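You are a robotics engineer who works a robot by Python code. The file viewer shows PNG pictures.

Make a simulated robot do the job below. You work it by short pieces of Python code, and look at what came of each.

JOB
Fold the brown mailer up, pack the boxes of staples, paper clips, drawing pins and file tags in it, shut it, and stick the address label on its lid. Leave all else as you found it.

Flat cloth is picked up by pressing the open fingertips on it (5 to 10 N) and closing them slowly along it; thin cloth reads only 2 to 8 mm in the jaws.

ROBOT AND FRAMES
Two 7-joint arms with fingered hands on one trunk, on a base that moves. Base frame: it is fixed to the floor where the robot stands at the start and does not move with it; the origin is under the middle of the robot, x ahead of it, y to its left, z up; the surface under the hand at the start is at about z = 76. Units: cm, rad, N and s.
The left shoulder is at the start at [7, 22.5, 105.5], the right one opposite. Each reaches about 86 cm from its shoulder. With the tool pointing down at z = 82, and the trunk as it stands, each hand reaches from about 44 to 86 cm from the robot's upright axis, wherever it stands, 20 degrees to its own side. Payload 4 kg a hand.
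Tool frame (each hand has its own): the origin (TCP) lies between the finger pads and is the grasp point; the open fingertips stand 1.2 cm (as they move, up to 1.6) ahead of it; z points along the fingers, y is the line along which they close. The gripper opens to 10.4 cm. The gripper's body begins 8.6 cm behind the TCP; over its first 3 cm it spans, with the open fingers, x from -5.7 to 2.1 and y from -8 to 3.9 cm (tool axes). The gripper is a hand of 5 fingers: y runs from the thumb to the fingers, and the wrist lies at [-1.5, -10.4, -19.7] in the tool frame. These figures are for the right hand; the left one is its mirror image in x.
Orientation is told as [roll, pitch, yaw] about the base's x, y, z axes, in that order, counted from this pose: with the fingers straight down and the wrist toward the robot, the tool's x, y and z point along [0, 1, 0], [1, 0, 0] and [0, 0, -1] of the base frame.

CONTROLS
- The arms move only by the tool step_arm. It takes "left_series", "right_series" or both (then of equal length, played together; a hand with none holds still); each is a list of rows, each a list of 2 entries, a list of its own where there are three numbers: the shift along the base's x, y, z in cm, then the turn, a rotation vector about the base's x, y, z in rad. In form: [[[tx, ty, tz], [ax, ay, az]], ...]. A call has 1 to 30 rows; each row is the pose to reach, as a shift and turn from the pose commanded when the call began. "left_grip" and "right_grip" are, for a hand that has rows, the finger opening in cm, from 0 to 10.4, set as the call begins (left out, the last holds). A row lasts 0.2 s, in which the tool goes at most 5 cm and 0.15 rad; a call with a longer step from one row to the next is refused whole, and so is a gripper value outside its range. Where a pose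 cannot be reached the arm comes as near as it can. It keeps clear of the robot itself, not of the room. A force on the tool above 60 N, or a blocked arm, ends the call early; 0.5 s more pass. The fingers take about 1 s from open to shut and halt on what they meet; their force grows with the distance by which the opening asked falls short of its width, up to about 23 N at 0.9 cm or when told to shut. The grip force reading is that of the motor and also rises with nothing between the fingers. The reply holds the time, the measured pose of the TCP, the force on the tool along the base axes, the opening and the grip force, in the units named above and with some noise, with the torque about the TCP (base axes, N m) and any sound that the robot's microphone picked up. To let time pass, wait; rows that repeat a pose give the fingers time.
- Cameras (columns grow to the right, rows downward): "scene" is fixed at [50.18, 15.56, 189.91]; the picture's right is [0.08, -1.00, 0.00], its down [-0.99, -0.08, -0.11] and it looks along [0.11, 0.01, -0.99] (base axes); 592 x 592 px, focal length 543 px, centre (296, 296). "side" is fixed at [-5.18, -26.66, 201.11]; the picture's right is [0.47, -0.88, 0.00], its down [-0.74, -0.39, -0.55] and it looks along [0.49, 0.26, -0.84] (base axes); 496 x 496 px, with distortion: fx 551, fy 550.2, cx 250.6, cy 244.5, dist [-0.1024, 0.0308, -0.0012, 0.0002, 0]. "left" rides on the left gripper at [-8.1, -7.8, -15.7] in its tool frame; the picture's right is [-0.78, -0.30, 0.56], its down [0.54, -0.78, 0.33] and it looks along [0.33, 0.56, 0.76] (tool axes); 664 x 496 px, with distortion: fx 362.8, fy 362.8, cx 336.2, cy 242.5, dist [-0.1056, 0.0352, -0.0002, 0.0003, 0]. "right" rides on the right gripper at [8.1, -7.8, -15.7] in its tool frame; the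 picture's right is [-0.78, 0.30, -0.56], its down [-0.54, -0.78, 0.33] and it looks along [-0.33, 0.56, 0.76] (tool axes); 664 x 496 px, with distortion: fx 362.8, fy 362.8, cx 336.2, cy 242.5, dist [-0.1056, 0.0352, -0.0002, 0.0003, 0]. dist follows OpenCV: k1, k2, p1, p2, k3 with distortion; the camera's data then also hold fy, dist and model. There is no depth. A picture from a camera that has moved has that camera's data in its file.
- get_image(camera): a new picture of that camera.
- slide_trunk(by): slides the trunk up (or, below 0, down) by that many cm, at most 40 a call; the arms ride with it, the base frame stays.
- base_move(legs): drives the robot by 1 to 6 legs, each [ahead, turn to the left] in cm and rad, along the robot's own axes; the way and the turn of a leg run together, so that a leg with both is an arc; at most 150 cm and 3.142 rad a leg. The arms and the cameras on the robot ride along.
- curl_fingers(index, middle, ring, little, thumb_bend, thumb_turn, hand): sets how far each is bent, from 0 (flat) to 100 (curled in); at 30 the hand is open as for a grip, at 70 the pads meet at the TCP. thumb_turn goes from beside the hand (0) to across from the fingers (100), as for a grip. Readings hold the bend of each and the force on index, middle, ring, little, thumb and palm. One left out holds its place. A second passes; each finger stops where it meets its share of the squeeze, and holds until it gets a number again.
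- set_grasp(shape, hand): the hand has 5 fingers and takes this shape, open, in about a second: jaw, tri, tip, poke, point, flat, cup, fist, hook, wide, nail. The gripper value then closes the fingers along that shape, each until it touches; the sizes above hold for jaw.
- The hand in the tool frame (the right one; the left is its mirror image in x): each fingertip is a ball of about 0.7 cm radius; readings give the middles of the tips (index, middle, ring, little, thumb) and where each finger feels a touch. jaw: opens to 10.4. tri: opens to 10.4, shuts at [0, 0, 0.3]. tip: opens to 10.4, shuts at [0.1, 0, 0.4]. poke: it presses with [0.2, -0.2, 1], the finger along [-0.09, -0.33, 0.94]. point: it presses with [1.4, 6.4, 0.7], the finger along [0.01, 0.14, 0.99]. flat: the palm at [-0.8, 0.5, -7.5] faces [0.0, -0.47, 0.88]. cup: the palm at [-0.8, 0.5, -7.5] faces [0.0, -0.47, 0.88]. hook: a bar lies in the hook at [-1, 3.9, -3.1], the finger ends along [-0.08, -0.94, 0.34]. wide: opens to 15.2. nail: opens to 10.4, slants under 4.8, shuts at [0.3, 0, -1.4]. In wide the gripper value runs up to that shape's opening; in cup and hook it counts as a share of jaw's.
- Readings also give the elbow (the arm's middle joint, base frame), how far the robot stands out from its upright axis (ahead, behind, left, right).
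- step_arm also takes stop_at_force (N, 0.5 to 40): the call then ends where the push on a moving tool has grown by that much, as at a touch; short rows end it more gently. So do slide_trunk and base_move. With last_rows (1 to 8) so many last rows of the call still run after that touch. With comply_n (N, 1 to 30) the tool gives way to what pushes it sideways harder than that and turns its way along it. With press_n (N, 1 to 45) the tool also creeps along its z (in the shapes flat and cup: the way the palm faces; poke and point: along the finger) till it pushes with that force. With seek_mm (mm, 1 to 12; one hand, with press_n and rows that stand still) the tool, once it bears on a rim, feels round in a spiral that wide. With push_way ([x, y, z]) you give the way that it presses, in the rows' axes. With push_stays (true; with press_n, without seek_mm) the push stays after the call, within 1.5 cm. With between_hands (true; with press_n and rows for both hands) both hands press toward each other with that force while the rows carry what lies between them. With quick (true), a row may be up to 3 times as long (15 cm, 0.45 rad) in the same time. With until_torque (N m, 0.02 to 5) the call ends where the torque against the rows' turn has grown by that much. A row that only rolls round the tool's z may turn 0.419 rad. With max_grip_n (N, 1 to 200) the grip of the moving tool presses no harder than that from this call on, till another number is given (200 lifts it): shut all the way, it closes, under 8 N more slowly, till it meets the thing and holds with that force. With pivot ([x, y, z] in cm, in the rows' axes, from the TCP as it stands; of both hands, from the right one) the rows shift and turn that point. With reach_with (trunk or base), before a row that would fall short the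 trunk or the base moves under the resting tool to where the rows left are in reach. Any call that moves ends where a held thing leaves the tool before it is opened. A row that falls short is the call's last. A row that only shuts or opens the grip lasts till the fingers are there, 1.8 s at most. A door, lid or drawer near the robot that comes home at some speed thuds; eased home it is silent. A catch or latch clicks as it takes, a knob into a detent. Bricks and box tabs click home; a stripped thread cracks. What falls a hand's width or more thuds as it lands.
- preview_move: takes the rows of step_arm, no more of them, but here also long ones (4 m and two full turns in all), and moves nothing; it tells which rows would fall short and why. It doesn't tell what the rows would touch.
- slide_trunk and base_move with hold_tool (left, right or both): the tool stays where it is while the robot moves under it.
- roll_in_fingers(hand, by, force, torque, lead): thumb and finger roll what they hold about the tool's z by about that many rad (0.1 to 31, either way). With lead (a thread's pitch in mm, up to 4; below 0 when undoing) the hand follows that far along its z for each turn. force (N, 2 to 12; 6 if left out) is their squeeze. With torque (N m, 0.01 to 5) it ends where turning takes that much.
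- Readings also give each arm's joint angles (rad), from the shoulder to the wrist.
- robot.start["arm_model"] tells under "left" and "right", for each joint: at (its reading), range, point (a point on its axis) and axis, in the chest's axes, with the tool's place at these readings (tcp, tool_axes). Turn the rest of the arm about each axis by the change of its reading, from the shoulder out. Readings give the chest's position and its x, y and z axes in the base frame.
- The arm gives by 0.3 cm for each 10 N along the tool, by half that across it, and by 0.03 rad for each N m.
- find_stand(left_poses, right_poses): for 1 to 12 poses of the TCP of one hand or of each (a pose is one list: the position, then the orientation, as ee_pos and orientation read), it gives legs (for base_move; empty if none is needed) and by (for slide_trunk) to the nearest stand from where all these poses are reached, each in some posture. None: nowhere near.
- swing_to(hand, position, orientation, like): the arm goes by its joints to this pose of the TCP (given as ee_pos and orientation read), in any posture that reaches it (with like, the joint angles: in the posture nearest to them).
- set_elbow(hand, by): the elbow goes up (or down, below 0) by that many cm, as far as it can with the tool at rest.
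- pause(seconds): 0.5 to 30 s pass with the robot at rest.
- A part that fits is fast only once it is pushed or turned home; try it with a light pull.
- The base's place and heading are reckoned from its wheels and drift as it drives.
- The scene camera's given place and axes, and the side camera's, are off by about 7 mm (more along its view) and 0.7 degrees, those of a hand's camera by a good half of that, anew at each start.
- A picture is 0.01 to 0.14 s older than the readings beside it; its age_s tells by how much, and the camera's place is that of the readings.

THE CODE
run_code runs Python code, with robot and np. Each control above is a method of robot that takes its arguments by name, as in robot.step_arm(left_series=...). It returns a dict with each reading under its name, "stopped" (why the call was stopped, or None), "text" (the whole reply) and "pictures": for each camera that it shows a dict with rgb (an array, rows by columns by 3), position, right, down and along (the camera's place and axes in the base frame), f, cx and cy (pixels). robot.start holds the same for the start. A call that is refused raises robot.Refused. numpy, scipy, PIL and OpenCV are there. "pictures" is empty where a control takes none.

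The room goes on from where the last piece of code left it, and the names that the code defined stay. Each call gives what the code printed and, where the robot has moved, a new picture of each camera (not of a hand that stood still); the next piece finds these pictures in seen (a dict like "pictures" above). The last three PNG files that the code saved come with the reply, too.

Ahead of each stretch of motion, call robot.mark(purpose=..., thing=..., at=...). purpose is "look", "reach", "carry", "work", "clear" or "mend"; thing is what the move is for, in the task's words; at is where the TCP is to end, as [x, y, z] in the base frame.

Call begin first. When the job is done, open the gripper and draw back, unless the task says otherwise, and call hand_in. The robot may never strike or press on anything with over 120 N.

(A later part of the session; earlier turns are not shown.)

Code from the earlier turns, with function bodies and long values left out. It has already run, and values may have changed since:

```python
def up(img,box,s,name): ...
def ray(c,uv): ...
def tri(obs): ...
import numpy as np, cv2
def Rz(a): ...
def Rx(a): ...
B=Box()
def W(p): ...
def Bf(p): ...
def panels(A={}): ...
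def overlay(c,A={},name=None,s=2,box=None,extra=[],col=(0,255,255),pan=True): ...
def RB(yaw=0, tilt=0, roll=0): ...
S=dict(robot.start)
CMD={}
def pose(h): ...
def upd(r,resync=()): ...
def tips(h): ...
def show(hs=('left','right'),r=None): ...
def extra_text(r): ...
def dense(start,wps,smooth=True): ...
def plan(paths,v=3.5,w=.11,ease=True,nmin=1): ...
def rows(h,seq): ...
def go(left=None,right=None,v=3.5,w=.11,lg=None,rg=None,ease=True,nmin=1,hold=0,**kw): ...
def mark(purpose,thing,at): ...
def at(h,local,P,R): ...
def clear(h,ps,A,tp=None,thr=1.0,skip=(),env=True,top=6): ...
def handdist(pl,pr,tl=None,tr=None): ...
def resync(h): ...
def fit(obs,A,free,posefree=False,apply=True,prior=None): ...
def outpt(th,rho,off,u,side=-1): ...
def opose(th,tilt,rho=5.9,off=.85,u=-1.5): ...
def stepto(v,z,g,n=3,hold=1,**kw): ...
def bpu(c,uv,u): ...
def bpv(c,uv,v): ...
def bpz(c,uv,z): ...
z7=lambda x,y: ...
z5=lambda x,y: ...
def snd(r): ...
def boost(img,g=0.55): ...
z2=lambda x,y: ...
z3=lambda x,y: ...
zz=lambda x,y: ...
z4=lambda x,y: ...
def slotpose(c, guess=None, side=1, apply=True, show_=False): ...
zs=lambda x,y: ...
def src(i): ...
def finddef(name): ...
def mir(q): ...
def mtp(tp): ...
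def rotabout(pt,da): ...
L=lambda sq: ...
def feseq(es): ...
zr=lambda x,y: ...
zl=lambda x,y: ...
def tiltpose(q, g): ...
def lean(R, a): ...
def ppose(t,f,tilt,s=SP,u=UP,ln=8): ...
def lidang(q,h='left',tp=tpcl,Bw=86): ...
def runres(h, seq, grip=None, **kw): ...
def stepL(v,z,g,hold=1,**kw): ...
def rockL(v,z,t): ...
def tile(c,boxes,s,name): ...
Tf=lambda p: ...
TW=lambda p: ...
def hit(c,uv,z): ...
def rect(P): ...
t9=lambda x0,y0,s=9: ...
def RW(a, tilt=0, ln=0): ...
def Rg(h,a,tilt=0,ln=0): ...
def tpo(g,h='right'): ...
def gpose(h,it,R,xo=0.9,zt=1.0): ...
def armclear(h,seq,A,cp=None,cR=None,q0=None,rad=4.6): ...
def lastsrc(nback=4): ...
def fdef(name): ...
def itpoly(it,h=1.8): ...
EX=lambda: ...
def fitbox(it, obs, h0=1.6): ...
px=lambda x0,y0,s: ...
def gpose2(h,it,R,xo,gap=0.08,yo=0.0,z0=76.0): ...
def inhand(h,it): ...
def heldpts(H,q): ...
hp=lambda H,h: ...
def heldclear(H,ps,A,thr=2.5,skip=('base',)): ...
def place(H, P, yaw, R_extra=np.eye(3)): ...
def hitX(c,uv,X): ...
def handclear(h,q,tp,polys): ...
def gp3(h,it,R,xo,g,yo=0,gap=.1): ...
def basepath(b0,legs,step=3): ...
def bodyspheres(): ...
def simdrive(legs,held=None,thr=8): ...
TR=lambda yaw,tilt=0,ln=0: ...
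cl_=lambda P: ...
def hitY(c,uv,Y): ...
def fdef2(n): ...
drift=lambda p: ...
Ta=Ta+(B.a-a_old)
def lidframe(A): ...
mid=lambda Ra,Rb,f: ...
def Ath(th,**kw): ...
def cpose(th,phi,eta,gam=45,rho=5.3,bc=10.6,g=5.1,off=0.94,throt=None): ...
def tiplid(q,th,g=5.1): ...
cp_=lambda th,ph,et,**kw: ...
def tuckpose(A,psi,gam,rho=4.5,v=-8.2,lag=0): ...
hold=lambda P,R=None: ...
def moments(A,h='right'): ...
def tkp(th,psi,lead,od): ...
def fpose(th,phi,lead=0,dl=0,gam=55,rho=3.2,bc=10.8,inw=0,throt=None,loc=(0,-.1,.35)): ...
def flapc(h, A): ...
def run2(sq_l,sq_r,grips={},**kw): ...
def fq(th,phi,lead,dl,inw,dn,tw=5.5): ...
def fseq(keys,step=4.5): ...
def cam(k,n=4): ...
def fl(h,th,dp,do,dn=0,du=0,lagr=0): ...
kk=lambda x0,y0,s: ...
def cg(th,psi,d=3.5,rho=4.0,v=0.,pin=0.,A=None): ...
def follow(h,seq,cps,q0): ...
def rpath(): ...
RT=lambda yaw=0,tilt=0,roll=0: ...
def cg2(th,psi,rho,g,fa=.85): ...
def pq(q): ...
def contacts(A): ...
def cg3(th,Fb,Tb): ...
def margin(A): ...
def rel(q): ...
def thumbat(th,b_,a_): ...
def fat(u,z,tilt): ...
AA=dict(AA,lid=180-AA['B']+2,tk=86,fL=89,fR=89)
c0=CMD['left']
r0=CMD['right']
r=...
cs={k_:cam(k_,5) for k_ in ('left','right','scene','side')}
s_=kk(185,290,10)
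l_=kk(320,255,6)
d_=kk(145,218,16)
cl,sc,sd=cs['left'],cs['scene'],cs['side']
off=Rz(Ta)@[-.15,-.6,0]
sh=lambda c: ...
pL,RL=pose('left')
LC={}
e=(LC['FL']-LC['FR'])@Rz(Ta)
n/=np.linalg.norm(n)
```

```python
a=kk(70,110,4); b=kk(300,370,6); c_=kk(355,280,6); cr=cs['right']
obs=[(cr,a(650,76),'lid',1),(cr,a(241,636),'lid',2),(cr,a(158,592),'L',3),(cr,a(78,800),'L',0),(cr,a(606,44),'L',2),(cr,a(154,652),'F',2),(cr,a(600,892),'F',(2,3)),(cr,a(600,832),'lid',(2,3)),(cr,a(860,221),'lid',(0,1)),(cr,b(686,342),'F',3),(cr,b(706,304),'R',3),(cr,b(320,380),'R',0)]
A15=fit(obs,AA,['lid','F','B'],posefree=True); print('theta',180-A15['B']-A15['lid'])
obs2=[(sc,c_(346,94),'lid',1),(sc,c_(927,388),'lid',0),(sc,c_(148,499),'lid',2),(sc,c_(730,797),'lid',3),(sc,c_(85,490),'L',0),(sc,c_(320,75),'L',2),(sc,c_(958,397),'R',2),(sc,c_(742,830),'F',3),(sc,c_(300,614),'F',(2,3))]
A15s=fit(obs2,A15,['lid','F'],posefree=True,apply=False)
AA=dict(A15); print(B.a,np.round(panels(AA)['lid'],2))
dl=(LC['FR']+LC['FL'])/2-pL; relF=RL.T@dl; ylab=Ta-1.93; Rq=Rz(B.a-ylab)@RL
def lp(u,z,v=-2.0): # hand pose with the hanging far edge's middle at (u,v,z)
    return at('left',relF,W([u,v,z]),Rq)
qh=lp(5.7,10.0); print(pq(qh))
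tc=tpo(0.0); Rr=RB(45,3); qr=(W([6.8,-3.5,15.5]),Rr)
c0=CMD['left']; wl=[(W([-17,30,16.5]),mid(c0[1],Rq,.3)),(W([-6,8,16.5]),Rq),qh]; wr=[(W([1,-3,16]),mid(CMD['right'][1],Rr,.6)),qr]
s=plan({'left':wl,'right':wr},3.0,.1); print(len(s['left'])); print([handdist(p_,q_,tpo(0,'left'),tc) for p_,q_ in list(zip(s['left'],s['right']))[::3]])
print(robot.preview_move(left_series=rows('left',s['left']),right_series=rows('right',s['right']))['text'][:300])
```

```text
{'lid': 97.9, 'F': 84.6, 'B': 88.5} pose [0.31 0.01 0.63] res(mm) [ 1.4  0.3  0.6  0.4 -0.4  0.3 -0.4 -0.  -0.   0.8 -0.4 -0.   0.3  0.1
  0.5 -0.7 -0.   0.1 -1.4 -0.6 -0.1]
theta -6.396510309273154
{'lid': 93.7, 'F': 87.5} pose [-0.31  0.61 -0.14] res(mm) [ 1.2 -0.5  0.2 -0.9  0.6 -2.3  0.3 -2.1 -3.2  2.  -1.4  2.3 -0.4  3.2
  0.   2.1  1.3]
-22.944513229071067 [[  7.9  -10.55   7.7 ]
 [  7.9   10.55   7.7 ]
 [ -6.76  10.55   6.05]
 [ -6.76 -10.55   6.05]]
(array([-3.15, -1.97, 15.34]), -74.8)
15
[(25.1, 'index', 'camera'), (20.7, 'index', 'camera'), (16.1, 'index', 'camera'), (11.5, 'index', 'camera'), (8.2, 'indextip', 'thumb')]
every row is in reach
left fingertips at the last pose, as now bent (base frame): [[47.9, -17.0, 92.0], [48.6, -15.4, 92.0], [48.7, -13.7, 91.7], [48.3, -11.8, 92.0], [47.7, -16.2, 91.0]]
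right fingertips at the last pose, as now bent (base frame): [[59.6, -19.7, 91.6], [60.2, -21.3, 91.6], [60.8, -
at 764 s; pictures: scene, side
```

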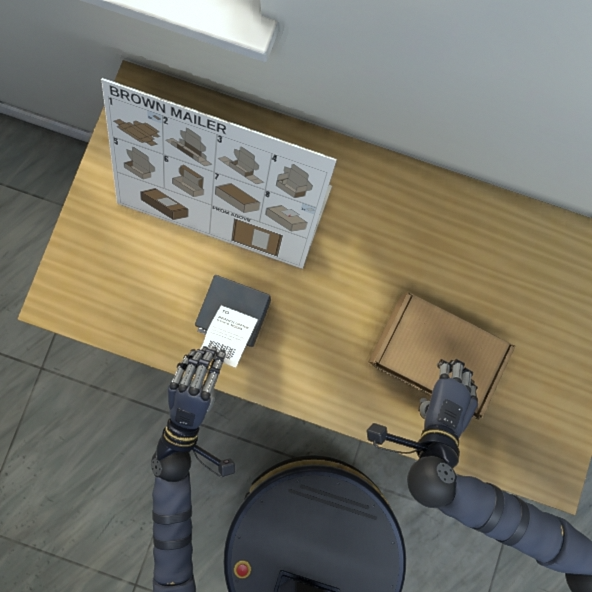

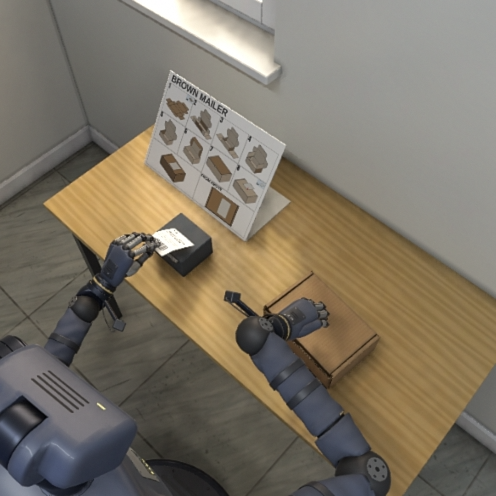

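```python
AA=dict(AA,lid=180-AA['B']+2); B.o=B.o+Rz(B.a)@[-.15,0,0]
qh=lp(5.7,9.6); qr=(W([7,-4,15.]),Rr)
wl=[(W([-17,30,16.5]),mid(c0[1],Rq,.3)),(W([-6,8,16.3]),Rq),qh]; wr=[(W([1,-3,15.5]),mid(CMD['right'][1],Rr,.6)),qr]
s=plan({'left':wl,'right':wr},3.0,.1)
mark('carry','address label',qh[0])
r=run2(s['left'],s['right'],{'right':0}); show(); print(extra_text(r))
cs={k_:cam(k_,5) for k_ in ('left','right','scene','side')}
pL,RL=pose('left'); tgt=W([[5.8,1.85,7.8],[5.8,-5.85,7.8],[-5.7,-5.85,7.45],[-5.7,1.85,7.45],[5.8,1.85,7.8]])
farE=np.array([pL+RL@(relF+[s_*3.87,0,0]) for s_ in(-1,1)])
overlay(cs['left'],AA,'a.png',2.5,box=(250,200,664,496),extra=[tgt,farE]); overlay(cs['right'],AA,'b.png',1.5,extra=[tgt,farE]); overlay(cs['scene'],AA,'c.png',5,box=(350,270,550,450),pan=False)
```

```text
left box [-3.27 -1.64 14.7 ] rpy [ -1.1 -74.5   1.5] err [-0.12  0.33 -0.24] F(box) [ 0.8  0.8 -0.7] w 0.03 ff [5.4, 2.9, 0.0, 0.0, 7.5, 0.0] q [ 0.32  0.07 -0.89  1.51  1.4   0.76 -1.28]
right box [ 7.25 -4.16 15.03] rpy [ 0.1 -2.8 45. ] err [ 0.25 -0.16  0.03] F(box) [0.3 0.2 1.1] w 0.0 ff [0.0, 0.0, 0.1, 0.0, 0.1, 0.0] q [ 1.28  0.46 -1.23  1.21  1.2  -0.97  0.09]
t 770.1 stopped: None
['left_touch: [[-0.59, 0.0, 0.3], [1.03, -0.14, 0.31], -, -, [0.07, -0.11, 0.32]]', "left joints allow a turn about the tool's z of: [1.571, -0.524]", "right joints allow a turn about the tool's z of: [2.094, -0.873]"]
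at 770 s; pictures: scene, right, left, side, a.png, b.png, c.png
```

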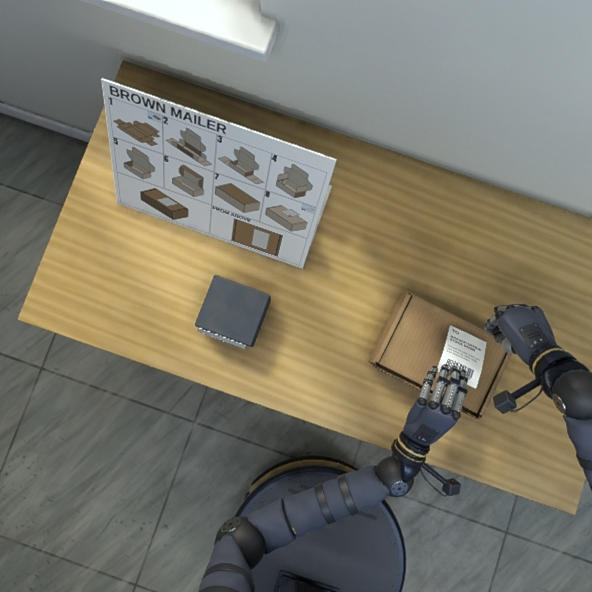

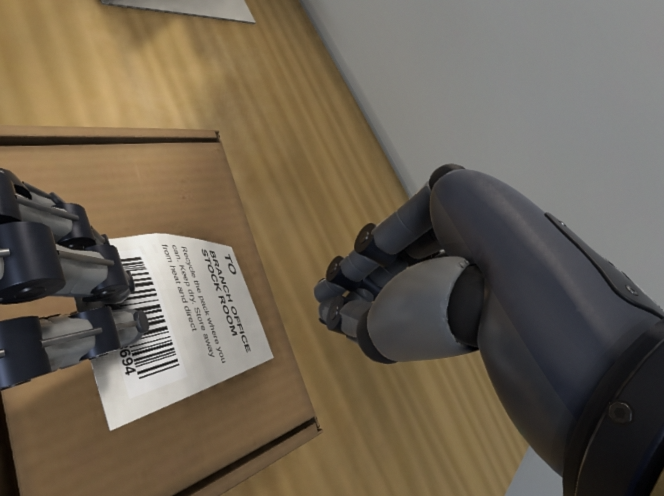

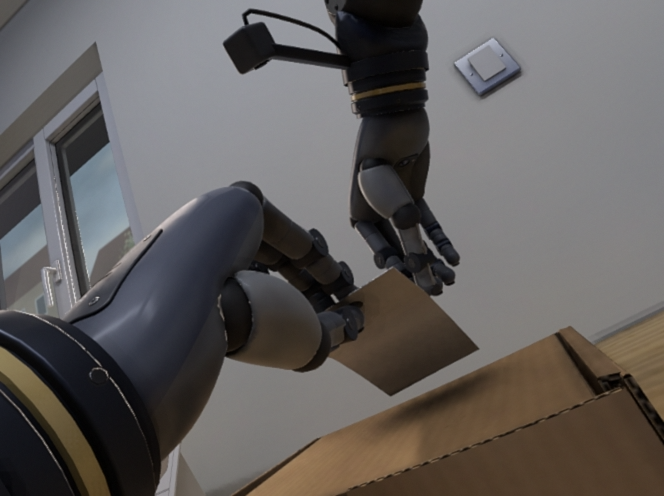

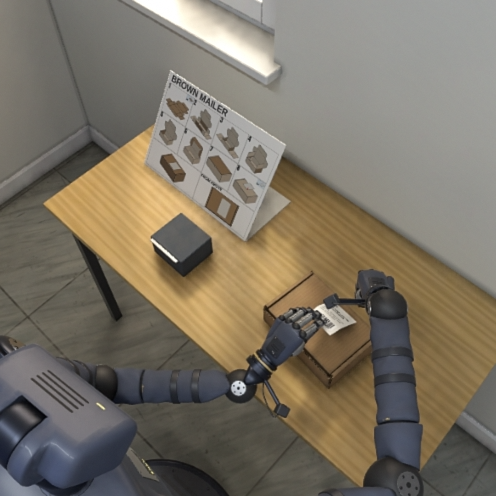

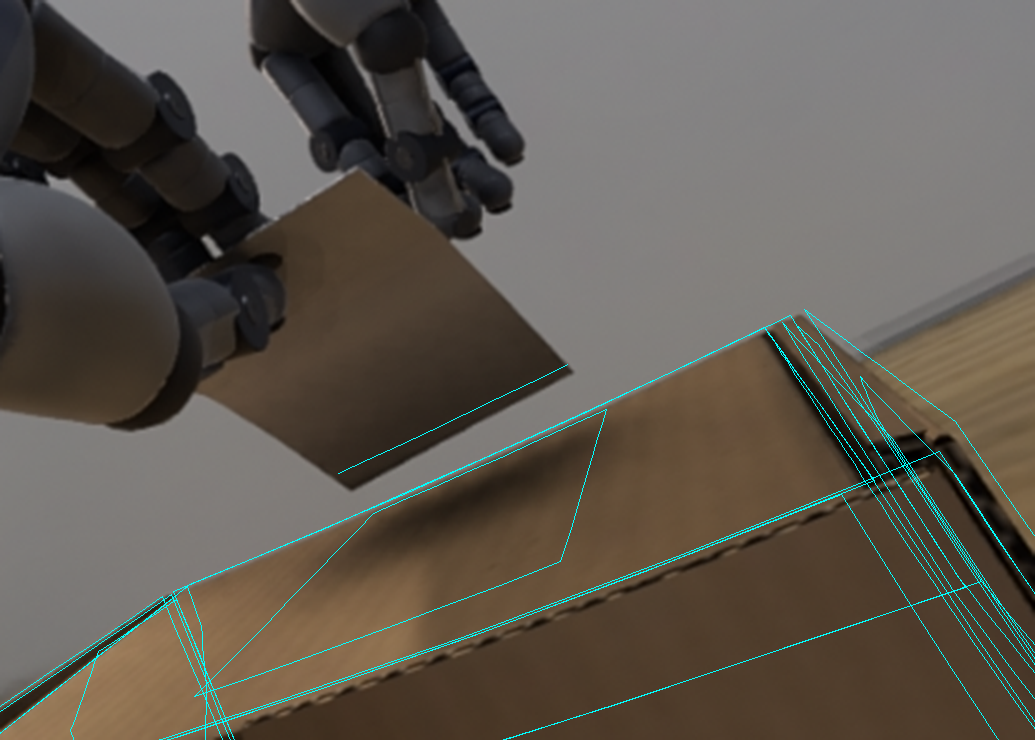

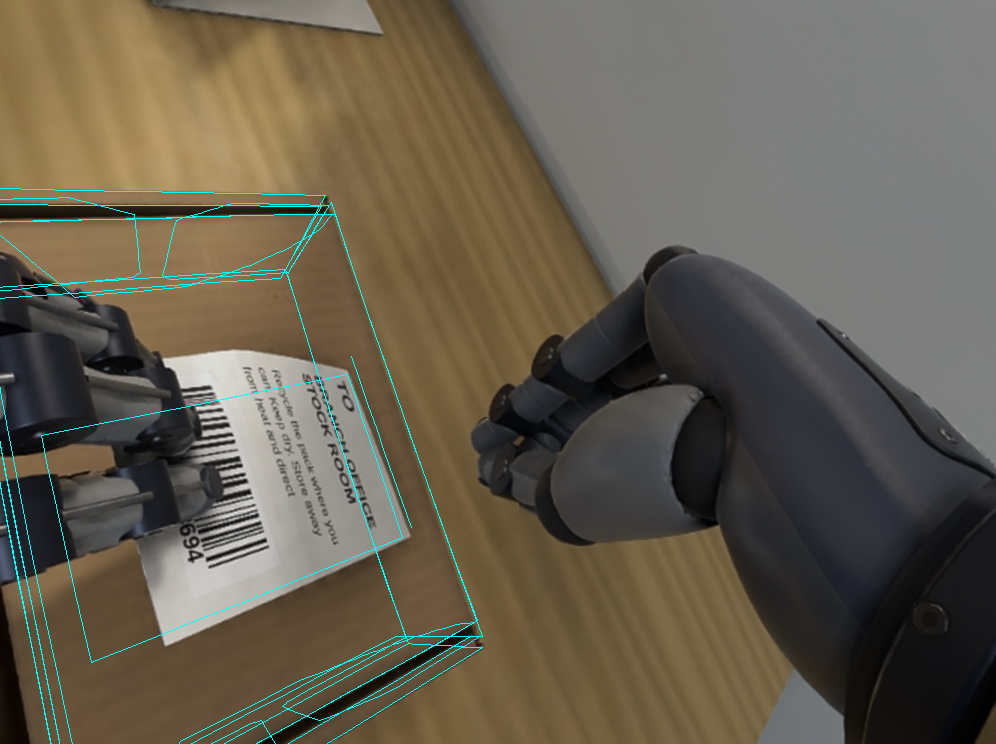

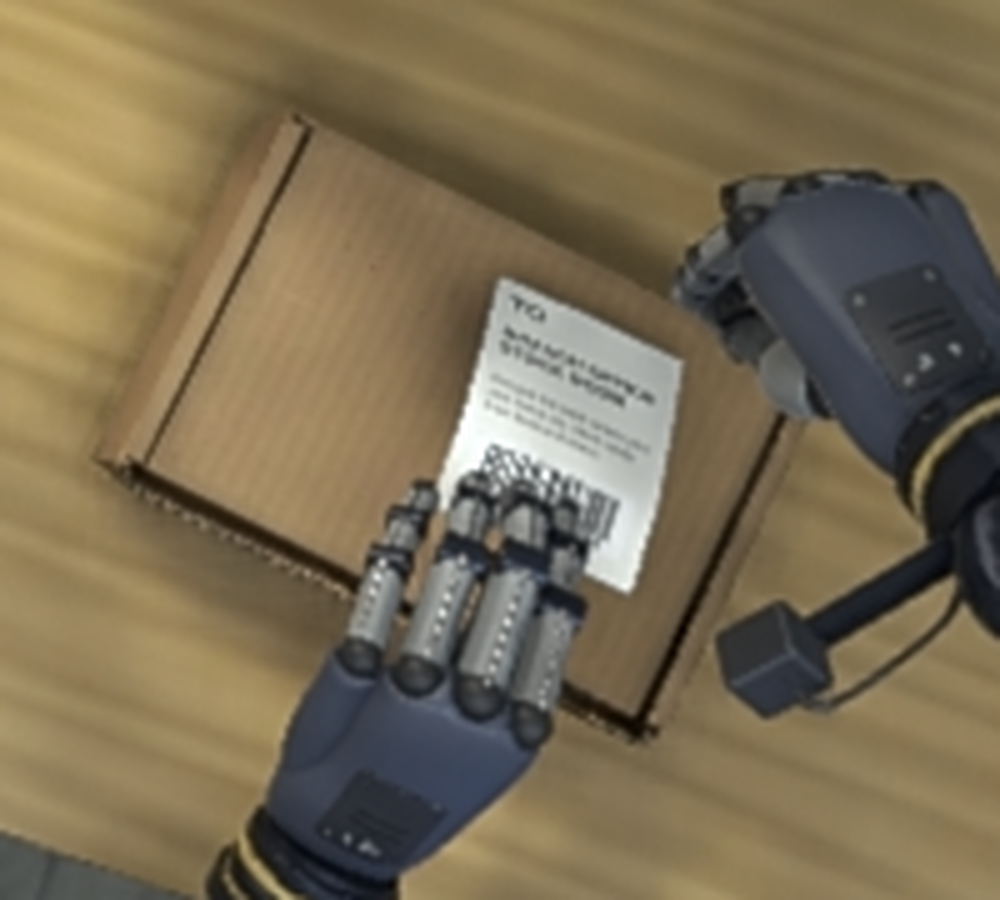

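```python
l_=kk(250,200,2.5); r_=kk(0,0,1.5); s_=kk(350,270,5); cl,cr,sc=cs['left'],cs['right'],cs['scene']; C={}
for nm,ob_ in (('FL',[(cl,l_(352,490)),(cr,r_(349,371))]),('FR',[(cl,l_(574,371)),(cr,r_(410,537))]),('NR',[(cl,l_(358,168)),(cr,r_(165,646))])):
    X,e=tri([(c,np.array(uv)) for c,uv in ob_]); C[nm]=Bf(X); print(nm,np.round(Bf(X),2),e)
for nm,uv in(('FL',(500,277)),('FR',(684,360)),('NR',(629,594))): print(nm,np.round(Bf(hit(sc,s_(*uv),C[nm][2]+B.o[2])),2))
for uv,z in(((314,130),7.8),((783,413),7.8),((150,467),7.3),((637,718),7.3)): print(np.round(Bf(hit(sc,s_(*uv),z+B.o[2])),2))
e=C['FL']-C['FR']; print('far edge yaw',np.degrees(np.arctan2(-e[0],e[1])),'roll',np.degrees(np.arctan2(e[2],e[1]))); e=C['FR']-C['NR']; print('side yaw',np.degrees(np.arctan2(e[1],e[0])))
```

```text
FL [5.43 1.86 8.7 ] [array([ 1.5, -0.6]), array([-1.2, -1.5])]
FR [ 5.45 -5.77  9.13] [array([ 1.4, -0.9]), array([-1. , -1.6])]
NR [-4.11 -5.64 15.13] [array([ 1.8, -1.1]), array([-1.7, -2.7])]
FL [5.54 2.34 8.7 ]
FR [ 5.81 -5.32  9.13]
NR [-3.88 -5.22 15.13]
[ 7.6  11.19  7.8 ]
[  5.94 -10.08   7.8 ]
[-7.22 11.08  7.3 ]
[ -7.3  -10.11   7.3 ]
far edge yaw 0.10769620482186525 roll -3.2309571063744613
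side yaw -0.7271657101203124
at 770 s; pictures: none, as the robot has not moved
```

```python
c0=CMD['left']; Pm=Bf(pose('left')[0]); errL=pose('left')[0]-c0[0]
Rr3=Rz(B.a)@Rx(3)@Rz(-B.a)@c0[1]
def lq(u,z,f=1): return (W([u,-1.95,z])-errL*[1,1,0],mid(c0[1],Rr3,f))
sq=[lq(-3.05,14.4,.6),lq(-2.9,13.7),lq(-3.25,13.0),lq(-3.65,12.2),lq(-4.0,11.4),lq(-4.25,10.7),lq(-4.38,10.2),lq(-4.4,10.1)]
tL=np.array(S['left_fingertips']); clear('left',sq,AA,tL,thr=1.6)
qp=(W([4.3,-1.8,8.95]),Rr); print(handdist(sq[-1],qp,tL,tc))
mark('carry','address label',sq[-1][0])
r=runres('left',sq,quiet=True); show(); print(extra_text(r),snd(r))
cs={k_:cam(k_,4) for k_ in ('left','right','scene')}
overlay(cs['left'],AA,'a.png',3,box=(270,200,600,420),pan=False,extra=[tgt]); overlay(cs['right'],AA,'b.png',3,box=(0,180,340,480),pan=False,extra=[tgt])
```

```text
left [(-0.5, 'thumb', 'F', '@7'), (-0.2, 'thenar', 'F', '@7'), (0.1, 'thumb', 'lid', '@7'), (0.1, 'thumb', 'tk', '@7'), (0.2, 'thumbtip', 'lid', '@7'), (0.3, 'thumbtip', 'tk', '@7'), (1.1, 'thumbtip', 'F', '@7'), (1.4, 'thenar', 'lid', '@6'), (1.4, 'thenar', 'tk', '@6'), (1.4, 'wrist', 'table', '@7')]
(4.2, 'indextip', 'thenar')
left box [-4.24 -2.31  9.87] rpy [ 10.9 -74.  -10.2] err [ 0.04 -0.03 -0.23] F(box) [ 0.3  0.3 -0.5] w 0.03 ff [5.4, 2.8, 0.0, 0.0, 7.5, 0.1] q [ 0.3   0.08 -0.95  1.39  1.28  0.83 -1.17]
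right box [ 7.27 -4.2  14.98] rpy [ 0.1 -2.8 45. ] err [ 0.27 -0.2  -0.02] F(box) [-0.4 -0.6  0.4] w 0.0 ff [0.1, 0.1, 0.0, 0.0, 0.0, 0.0] q [ 1.28  0.46 -1.23  1.22  1.2  -0.97  0.09]
t 772.7 stopped: None
['left_touch: [[-0.62, -0.01, 0.32], [1.11, -0.17, 0.32], -, -, [-0.04, -0.09, 0.29]]', "left joints allow a turn about the tool's z of: [0.698, -0.524]"] []
at 773 s; pictures: scene, left, side, a.png, b.png
```

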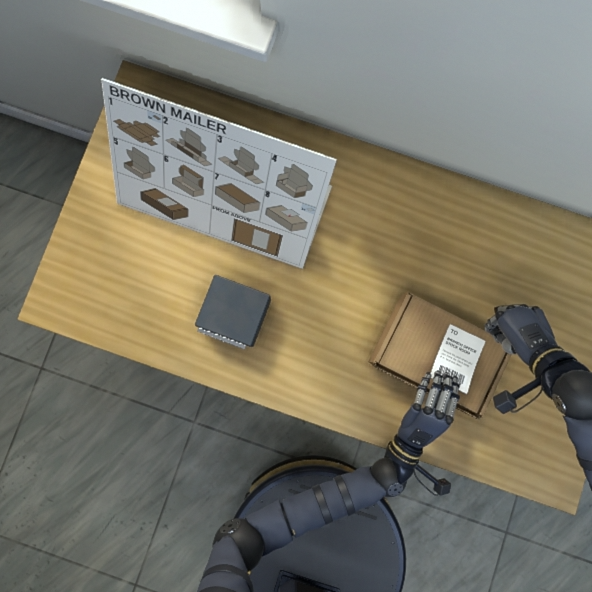

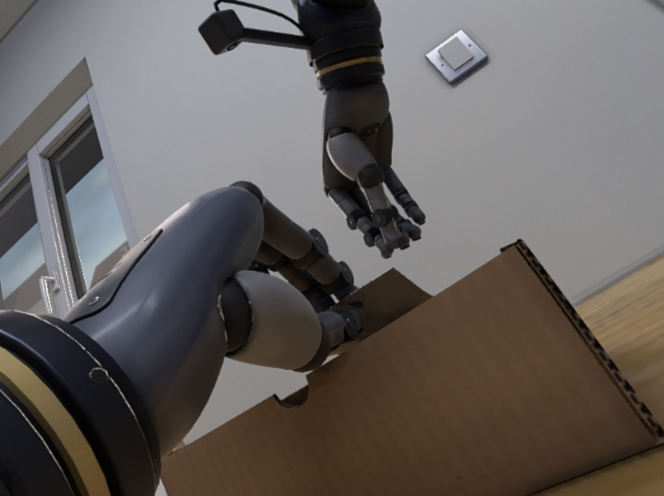

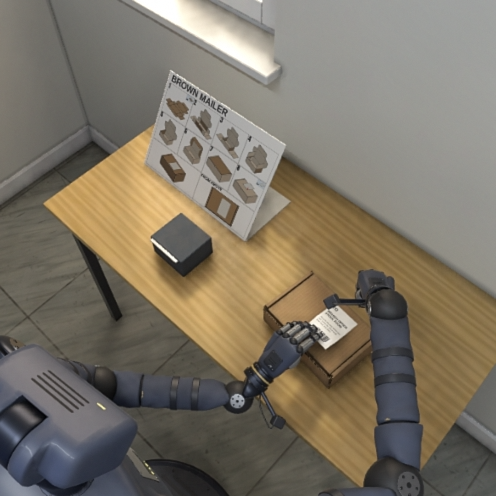

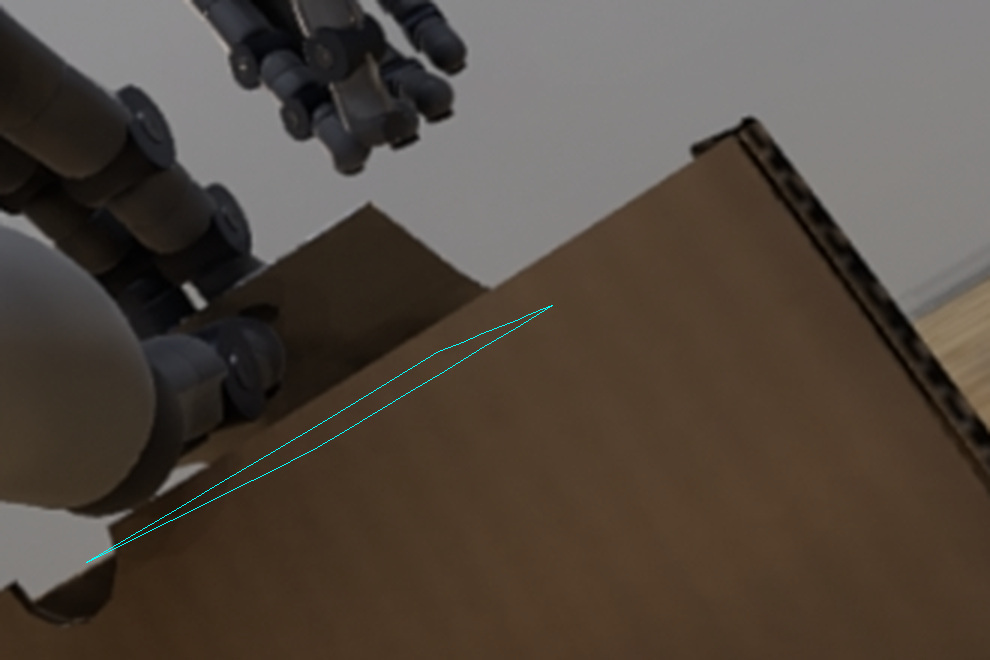

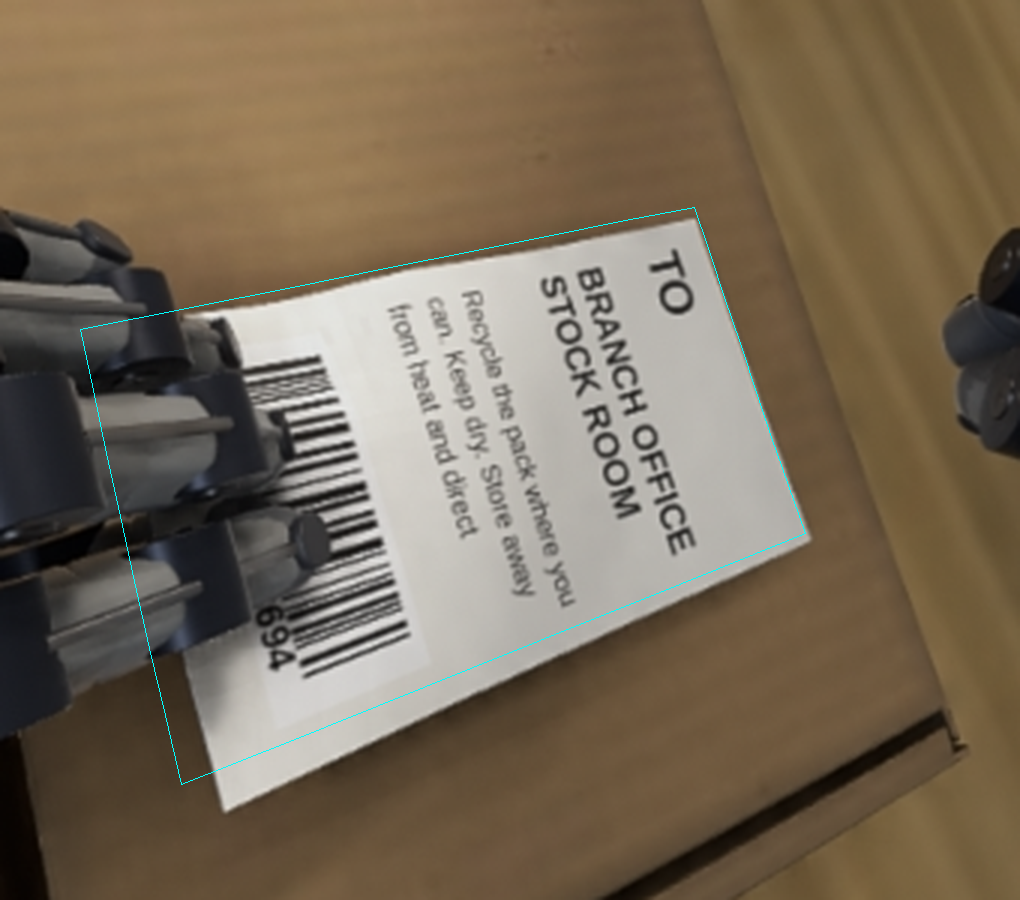

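```python
errR=(pose('right')[0]-CMD['right'][0]); qp=(W([3.9,-2.1,9.25])-errR*[1,1,0]*.5,Rr)
mark('work','address label (press its far end on)',W([3.9,-2.1,8.85]))
r=go(right=[(W([4.3,-2.4,11.5]),Rr),qp],left=[(CMD['left'][0]+Rz(B.a)@[.1,.25,.65],CMD['left'][1])],v=1.7,quiet=True); show()
r=upd(robot.step_arm(right_series=[[[0,0,0],[0,0,0]]]*7,press_n=7,push_way=[0,0,-1],push_stays=True)); resync('right'); show(); print(extra_text(r),snd(r)); print(np.round([Bf(x) for x in tips('right')],2))
cs={k_:cam(k_,4) for k_ in ('left','right','scene')}
overlay(cs['left'],AA,'a.png',3,box=(270,200,600,420),pan=False); overlay(cs['right'],AA,'b.png',3,box=(80,160,420,480),pan=False,extra=[tgt])
```

```text
left box [-4.1  -2.06 10.68] rpy [ 10.9 -74.1 -10.1] err [ 0.08 -0.02 -0.07] F(box) [ 1.  -0.2 -0.1] w 0.03 ff [5.4, 2.9, 0.1, 0.0, 7.5, 0.1] q [ 0.3   0.08 -0.94  1.42  1.3   0.81 -1.2 ]
right box [ 3.83 -2.02  9.11] rpy [ 0.1 -2.8 45. ] err [ 0.07 -0.02 -0.14] F(box) [ 0.4 -0.1 -0.4] w 0.0 ff [0.0, 0.0, 0.0, 0.0, 0.0, 0.0] q [ 1.18  0.46 -1.29  1.31  1.06 -0.88  0.23]
t 774.3 stopped: None
left box [-4.12 -2.05 10.71] rpy [ 10.9 -74.2 -10.2] err [ 0.07 -0.02 -0.04] F(box) [ 3.  -0.1 -1.1] w 0.03 ff [5.2, 2.5, 0.1, 0.0, 7.3, 0.0] q [ 0.3   0.08 -0.94  1.41  1.3   0.81 -1.19]
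right box [ 3.7  -2.12  8.75] rpy [ 0.2 -3.1 45.1] err [-0.03 -0.03  0.18] F(box) [-1.5 -1.8  6. ] w 0.0 ff [0.2, 0.0, 0.0, 0.0, 0.0, 0.0] q [ 1.17  0.46 -1.29  1.3   1.06 -0.88  0.22]
t 775.8 stopped: None
['left_mean force: [1.09, -0.08, -0.43]', 'left_touch: [[-0.64, 0.01, 0.29], [1.1, -0.02, 0.16], -, -, [0.04, -0.01, 0.27]]', 'right_mean force: [-1.6, -0.54, 5.28]', 'right_still pressing with: 7', "right joints allow a turn about the tool's z of: [2.094, -1.047]"] []
[[ 3.56 -1.43  8.39]
 [ 4.75 -2.72  8.36]
 [ 5.89 -3.78  8.77]
 [ 7.13 -4.79  9.95]
 [ 3.48 -2.49  8.52]]
at 776 s; pictures: scene, right, left, side, a.png, b.png
```

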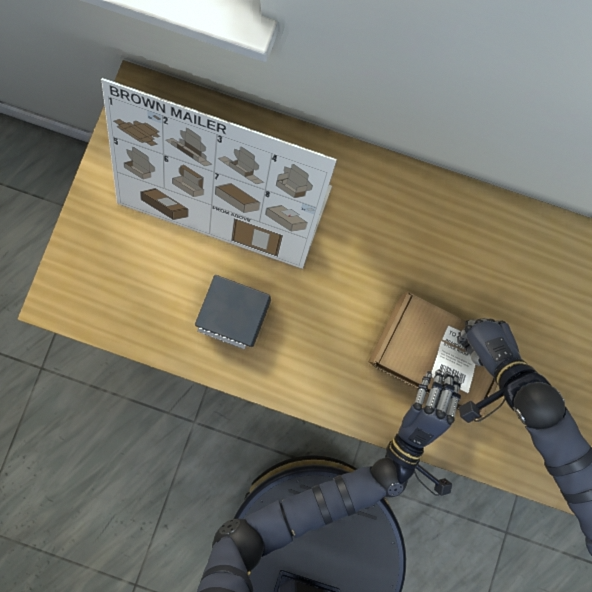

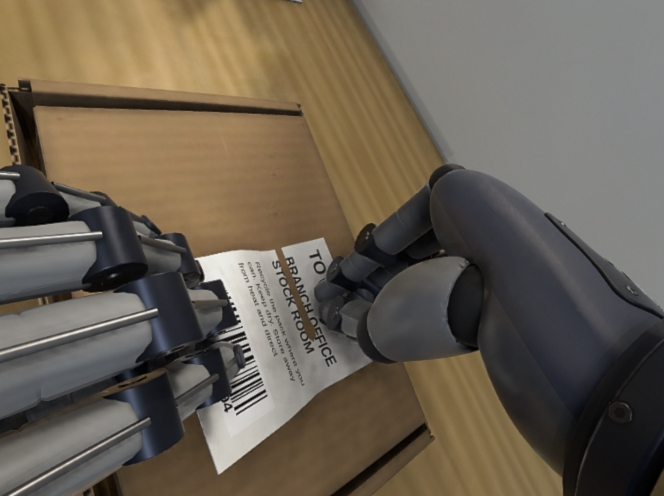

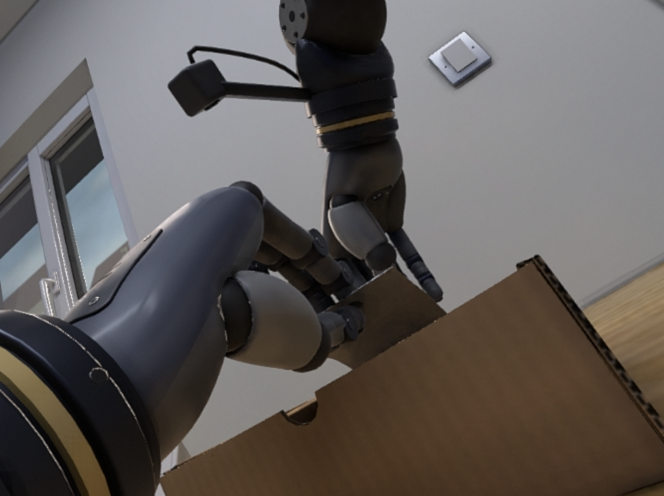

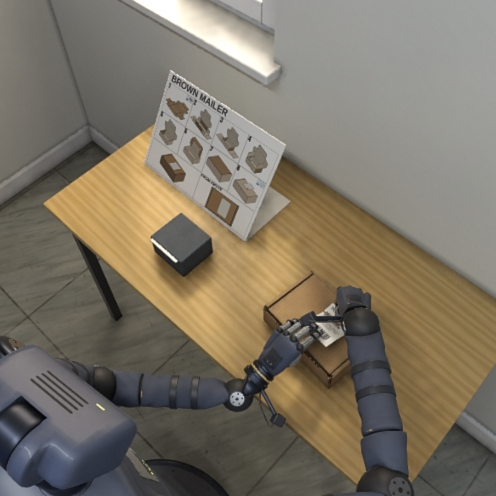

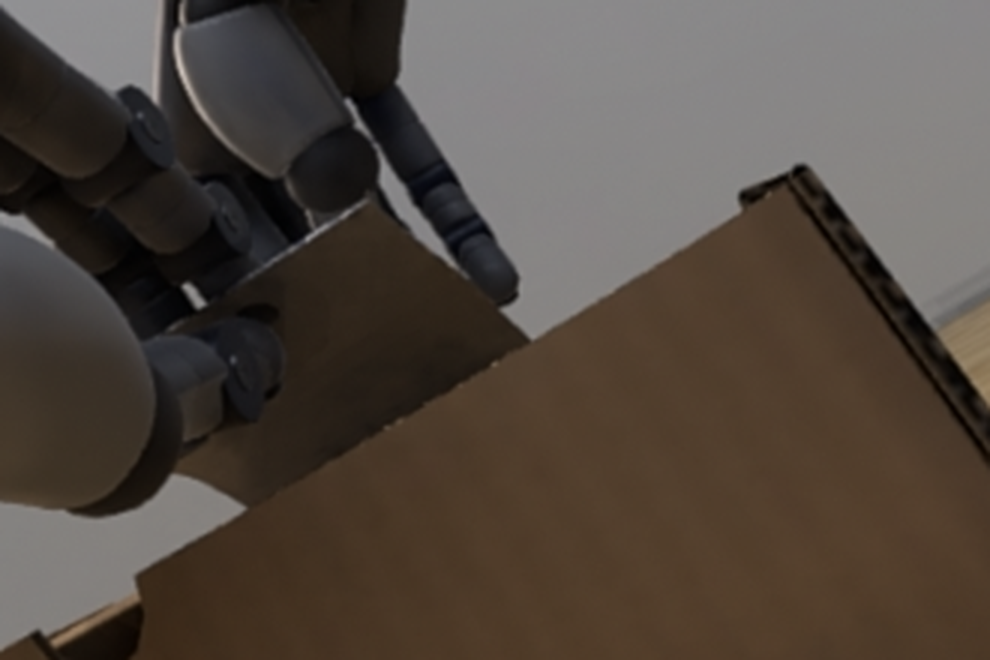

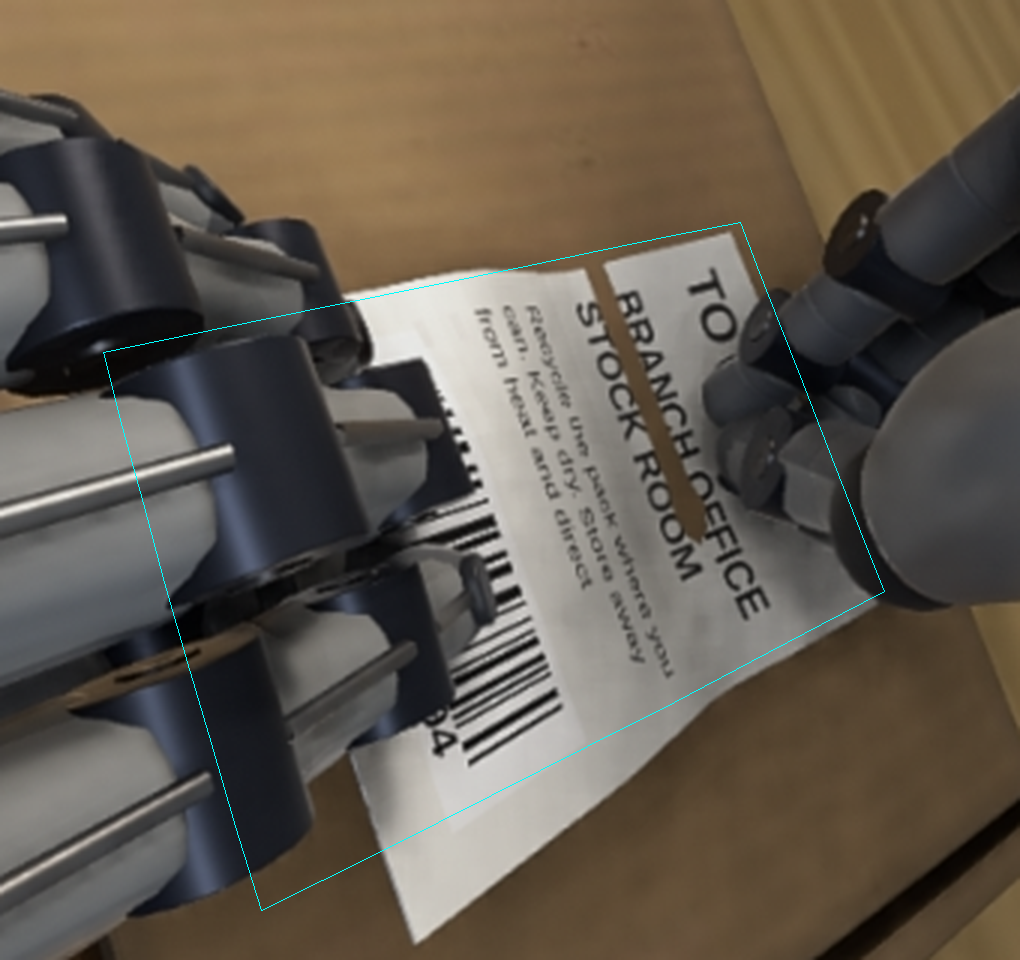

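```python
c0=CMD['left']; zt=c0[1][:,2]
o1=[(c0[0]+Rz(B.a)@[.1,0,0],c0[1]),(c0[0]+[0,0,.1],c0[1]),(c0[0]-1.2*zt,c0[1]),(c0[0]-2.8*zt,c0[1]),(c0[0]-4.2*zt+[0,0,.3],c0[1])]
clear('left',o1,AA,tpo(1.2,'left'),thr=1.0)
t5=tpo(5.6,'left'); Rl=RB(-52,30,-6); qh2=at('left',t5[0],W([0.3,8.2,8.45]),Rl)
wl=[(W([-9,3,16]),mid(c0[1],Rl,.3)),(qh2[0]+Rz(B.a)@[-3,0,6.5],mid(c0[1],Rl,.85)),(qh2[0]+[0,0,2.5],Rl),(qh2[0]+[0,0,.5],Rl)]
ps=dense(o1[-1],wl)[::8]+[qh2]; clear('left',ps,AA,t5,thr=1.5); print(np.round([Bf(qh2[0]+Rl@t) for t in t5],1).tolist(),min(handdist(q,pose('right'),t5,tc) for q in ps[::2]))
print([handdist(qh2,(W([u,v,8.7]),Rr),t5,tc) for u,v in((4,.8),(0,.8),(-4.5,.8))])
s=plan({'left':o1+wl+[qh2]},4.5,.14,False); print(robot.preview_move(left_series=rows('left',s['left']))['text'][:300])
```

```text
left [(-0.3, 'thumb', 'F', '@0'), (-0.1, 'thenar', 'F', '@0'), (0.2, 'thumb', 'lid', '@0'), (0.2, 'thumb', 'tk', '@0'), (0.3, 'thumbtip', 'lid', '@0'), (0.4, 'thumbtip', 'F', '@2'), (0.4, 'thumbtip', 'tk', '@0')]
left [(-0.0, 'middletip', 'lid', '@43'), (0.1, 'thumbtip', 'F', '@0'), (0.2, 'indextip', 'lid', '@43'), (0.2, 'ringtip', 'fL', '@43'), (0.2, 'ringtip', 'lid', '@43'), (0.3, 'ringtip', 'Li', '@43'), (0.7, 'ringtip', 'BL', '@43'), (0.8, 'middletip', 'fL', '@43'), (0.9, 'ringtip', 'L', '@43'), (0.9, 'thumbtip', 'L', '@43'), (1.1, 'littletip', 'L', '@43'), (1.1, 'littletip', 'Li', '@43')]
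[[0.3, 8.2, 8.5], [1.7, 9.2, 8.3], [3.0, 10.2, 8.5], [3.9, 11.6, 9.6], [-3.1, 13.5, 4.9]] (2.5, 'index', 'camera')
[(5.8, 'middle', 'index'), (4.1, 'index', 'index'), (4.9, 'index', 'index')]
every row is in reach
left fingertips at the last pose, as now bent (base frame): [[54.0, -5.5, 83.2], [55.6, -5.1, 83.0], [57.1, -4.4, 83.0], [58.6, -3.5, 83.9], [54.3, -4.4, 82.6]]
at 776 s; pictures: scene, side
```

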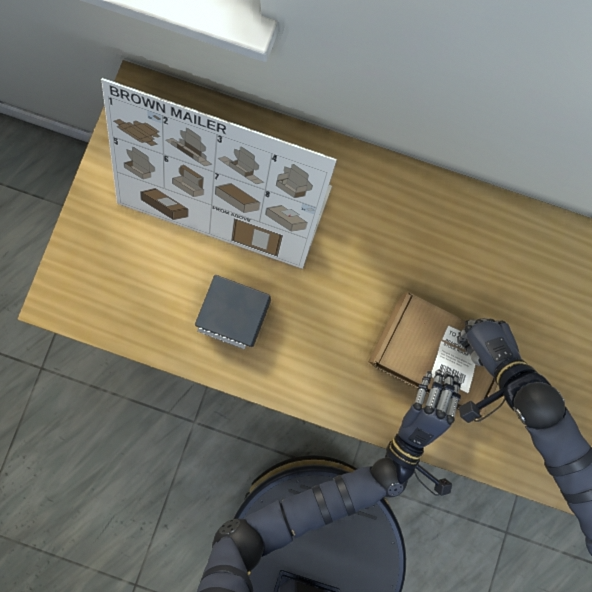

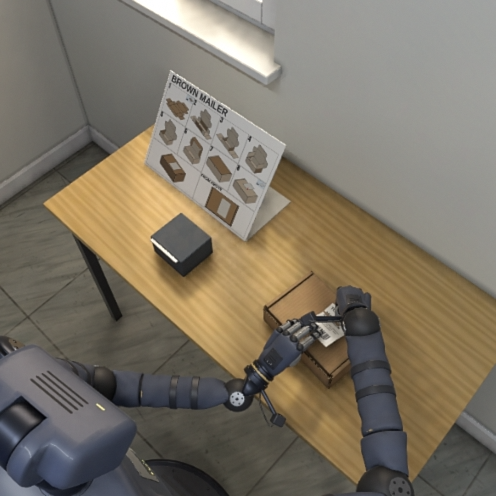

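```python
o1=[(c0[0]+Rz(B.a)@[.1,0,0],c0[1]),(c0[0]+[0,0,.1],c0[1]),(c0[0]-1.0*zt,c0[1]),(c0[0]-2.4*zt+[0,0,.15],c0[1]),(c0[0]-3.8*zt+Rz(B.a)@[0,.6,1.0],c0[1]),(c0[0]-4.8*zt+Rz(B.a)@[0,2.2,2.6],c0[1])]
mark('clear','address label',o1[-1][0])
r=runres('left',o1,grip=1.0,quiet=True); show(); print(extra_text(r),snd(r))
cs={k_:cam(k_,4) for k_ in ('left','right','scene')}
overlay(cs['left'],AA,'a.png',2.5,box=(250,200,664,496),pan=False); overlay(cs['right'],AA,'b.png',3,box=(80,160,420,480),pan=False,extra=[tgt])
```

```text
left box [-8.8   0.32 14.55] rpy [ 11.  -74.3 -10.2] err [ 0.01  0.24 -0.05] F(box) [-0.1 -0.7  1.1] w 0.75 ff [0.1, 0.0, 0.0, 0.0, 0.8, 0.0] q [ 0.18  0.18 -0.89  1.72  1.4   0.75 -1.39]
right box [ 3.74 -1.97  8.81] rpy [ 0.2 -3.2 45. ] err [0.01 0.11 0.24] F(box) [-1.8 -0.6  6.8] w 0.0 ff [0.0, 0.1, 0.0, 0.0, 0.0, 0.0] q [ 1.17  0.46 -1.29  1.3   1.06 -0.88  0.22]
t 779.1 stopped: None
['left_touch: [-, -, -, -, [0.01, -0.47, 0.49]]', 'right_still pressing with: 7', "left joints allow a turn about the tool's z of: [1.571, -0.873]"] []
at 779 s; pictures: scene, left, side, a.png, b.png
```

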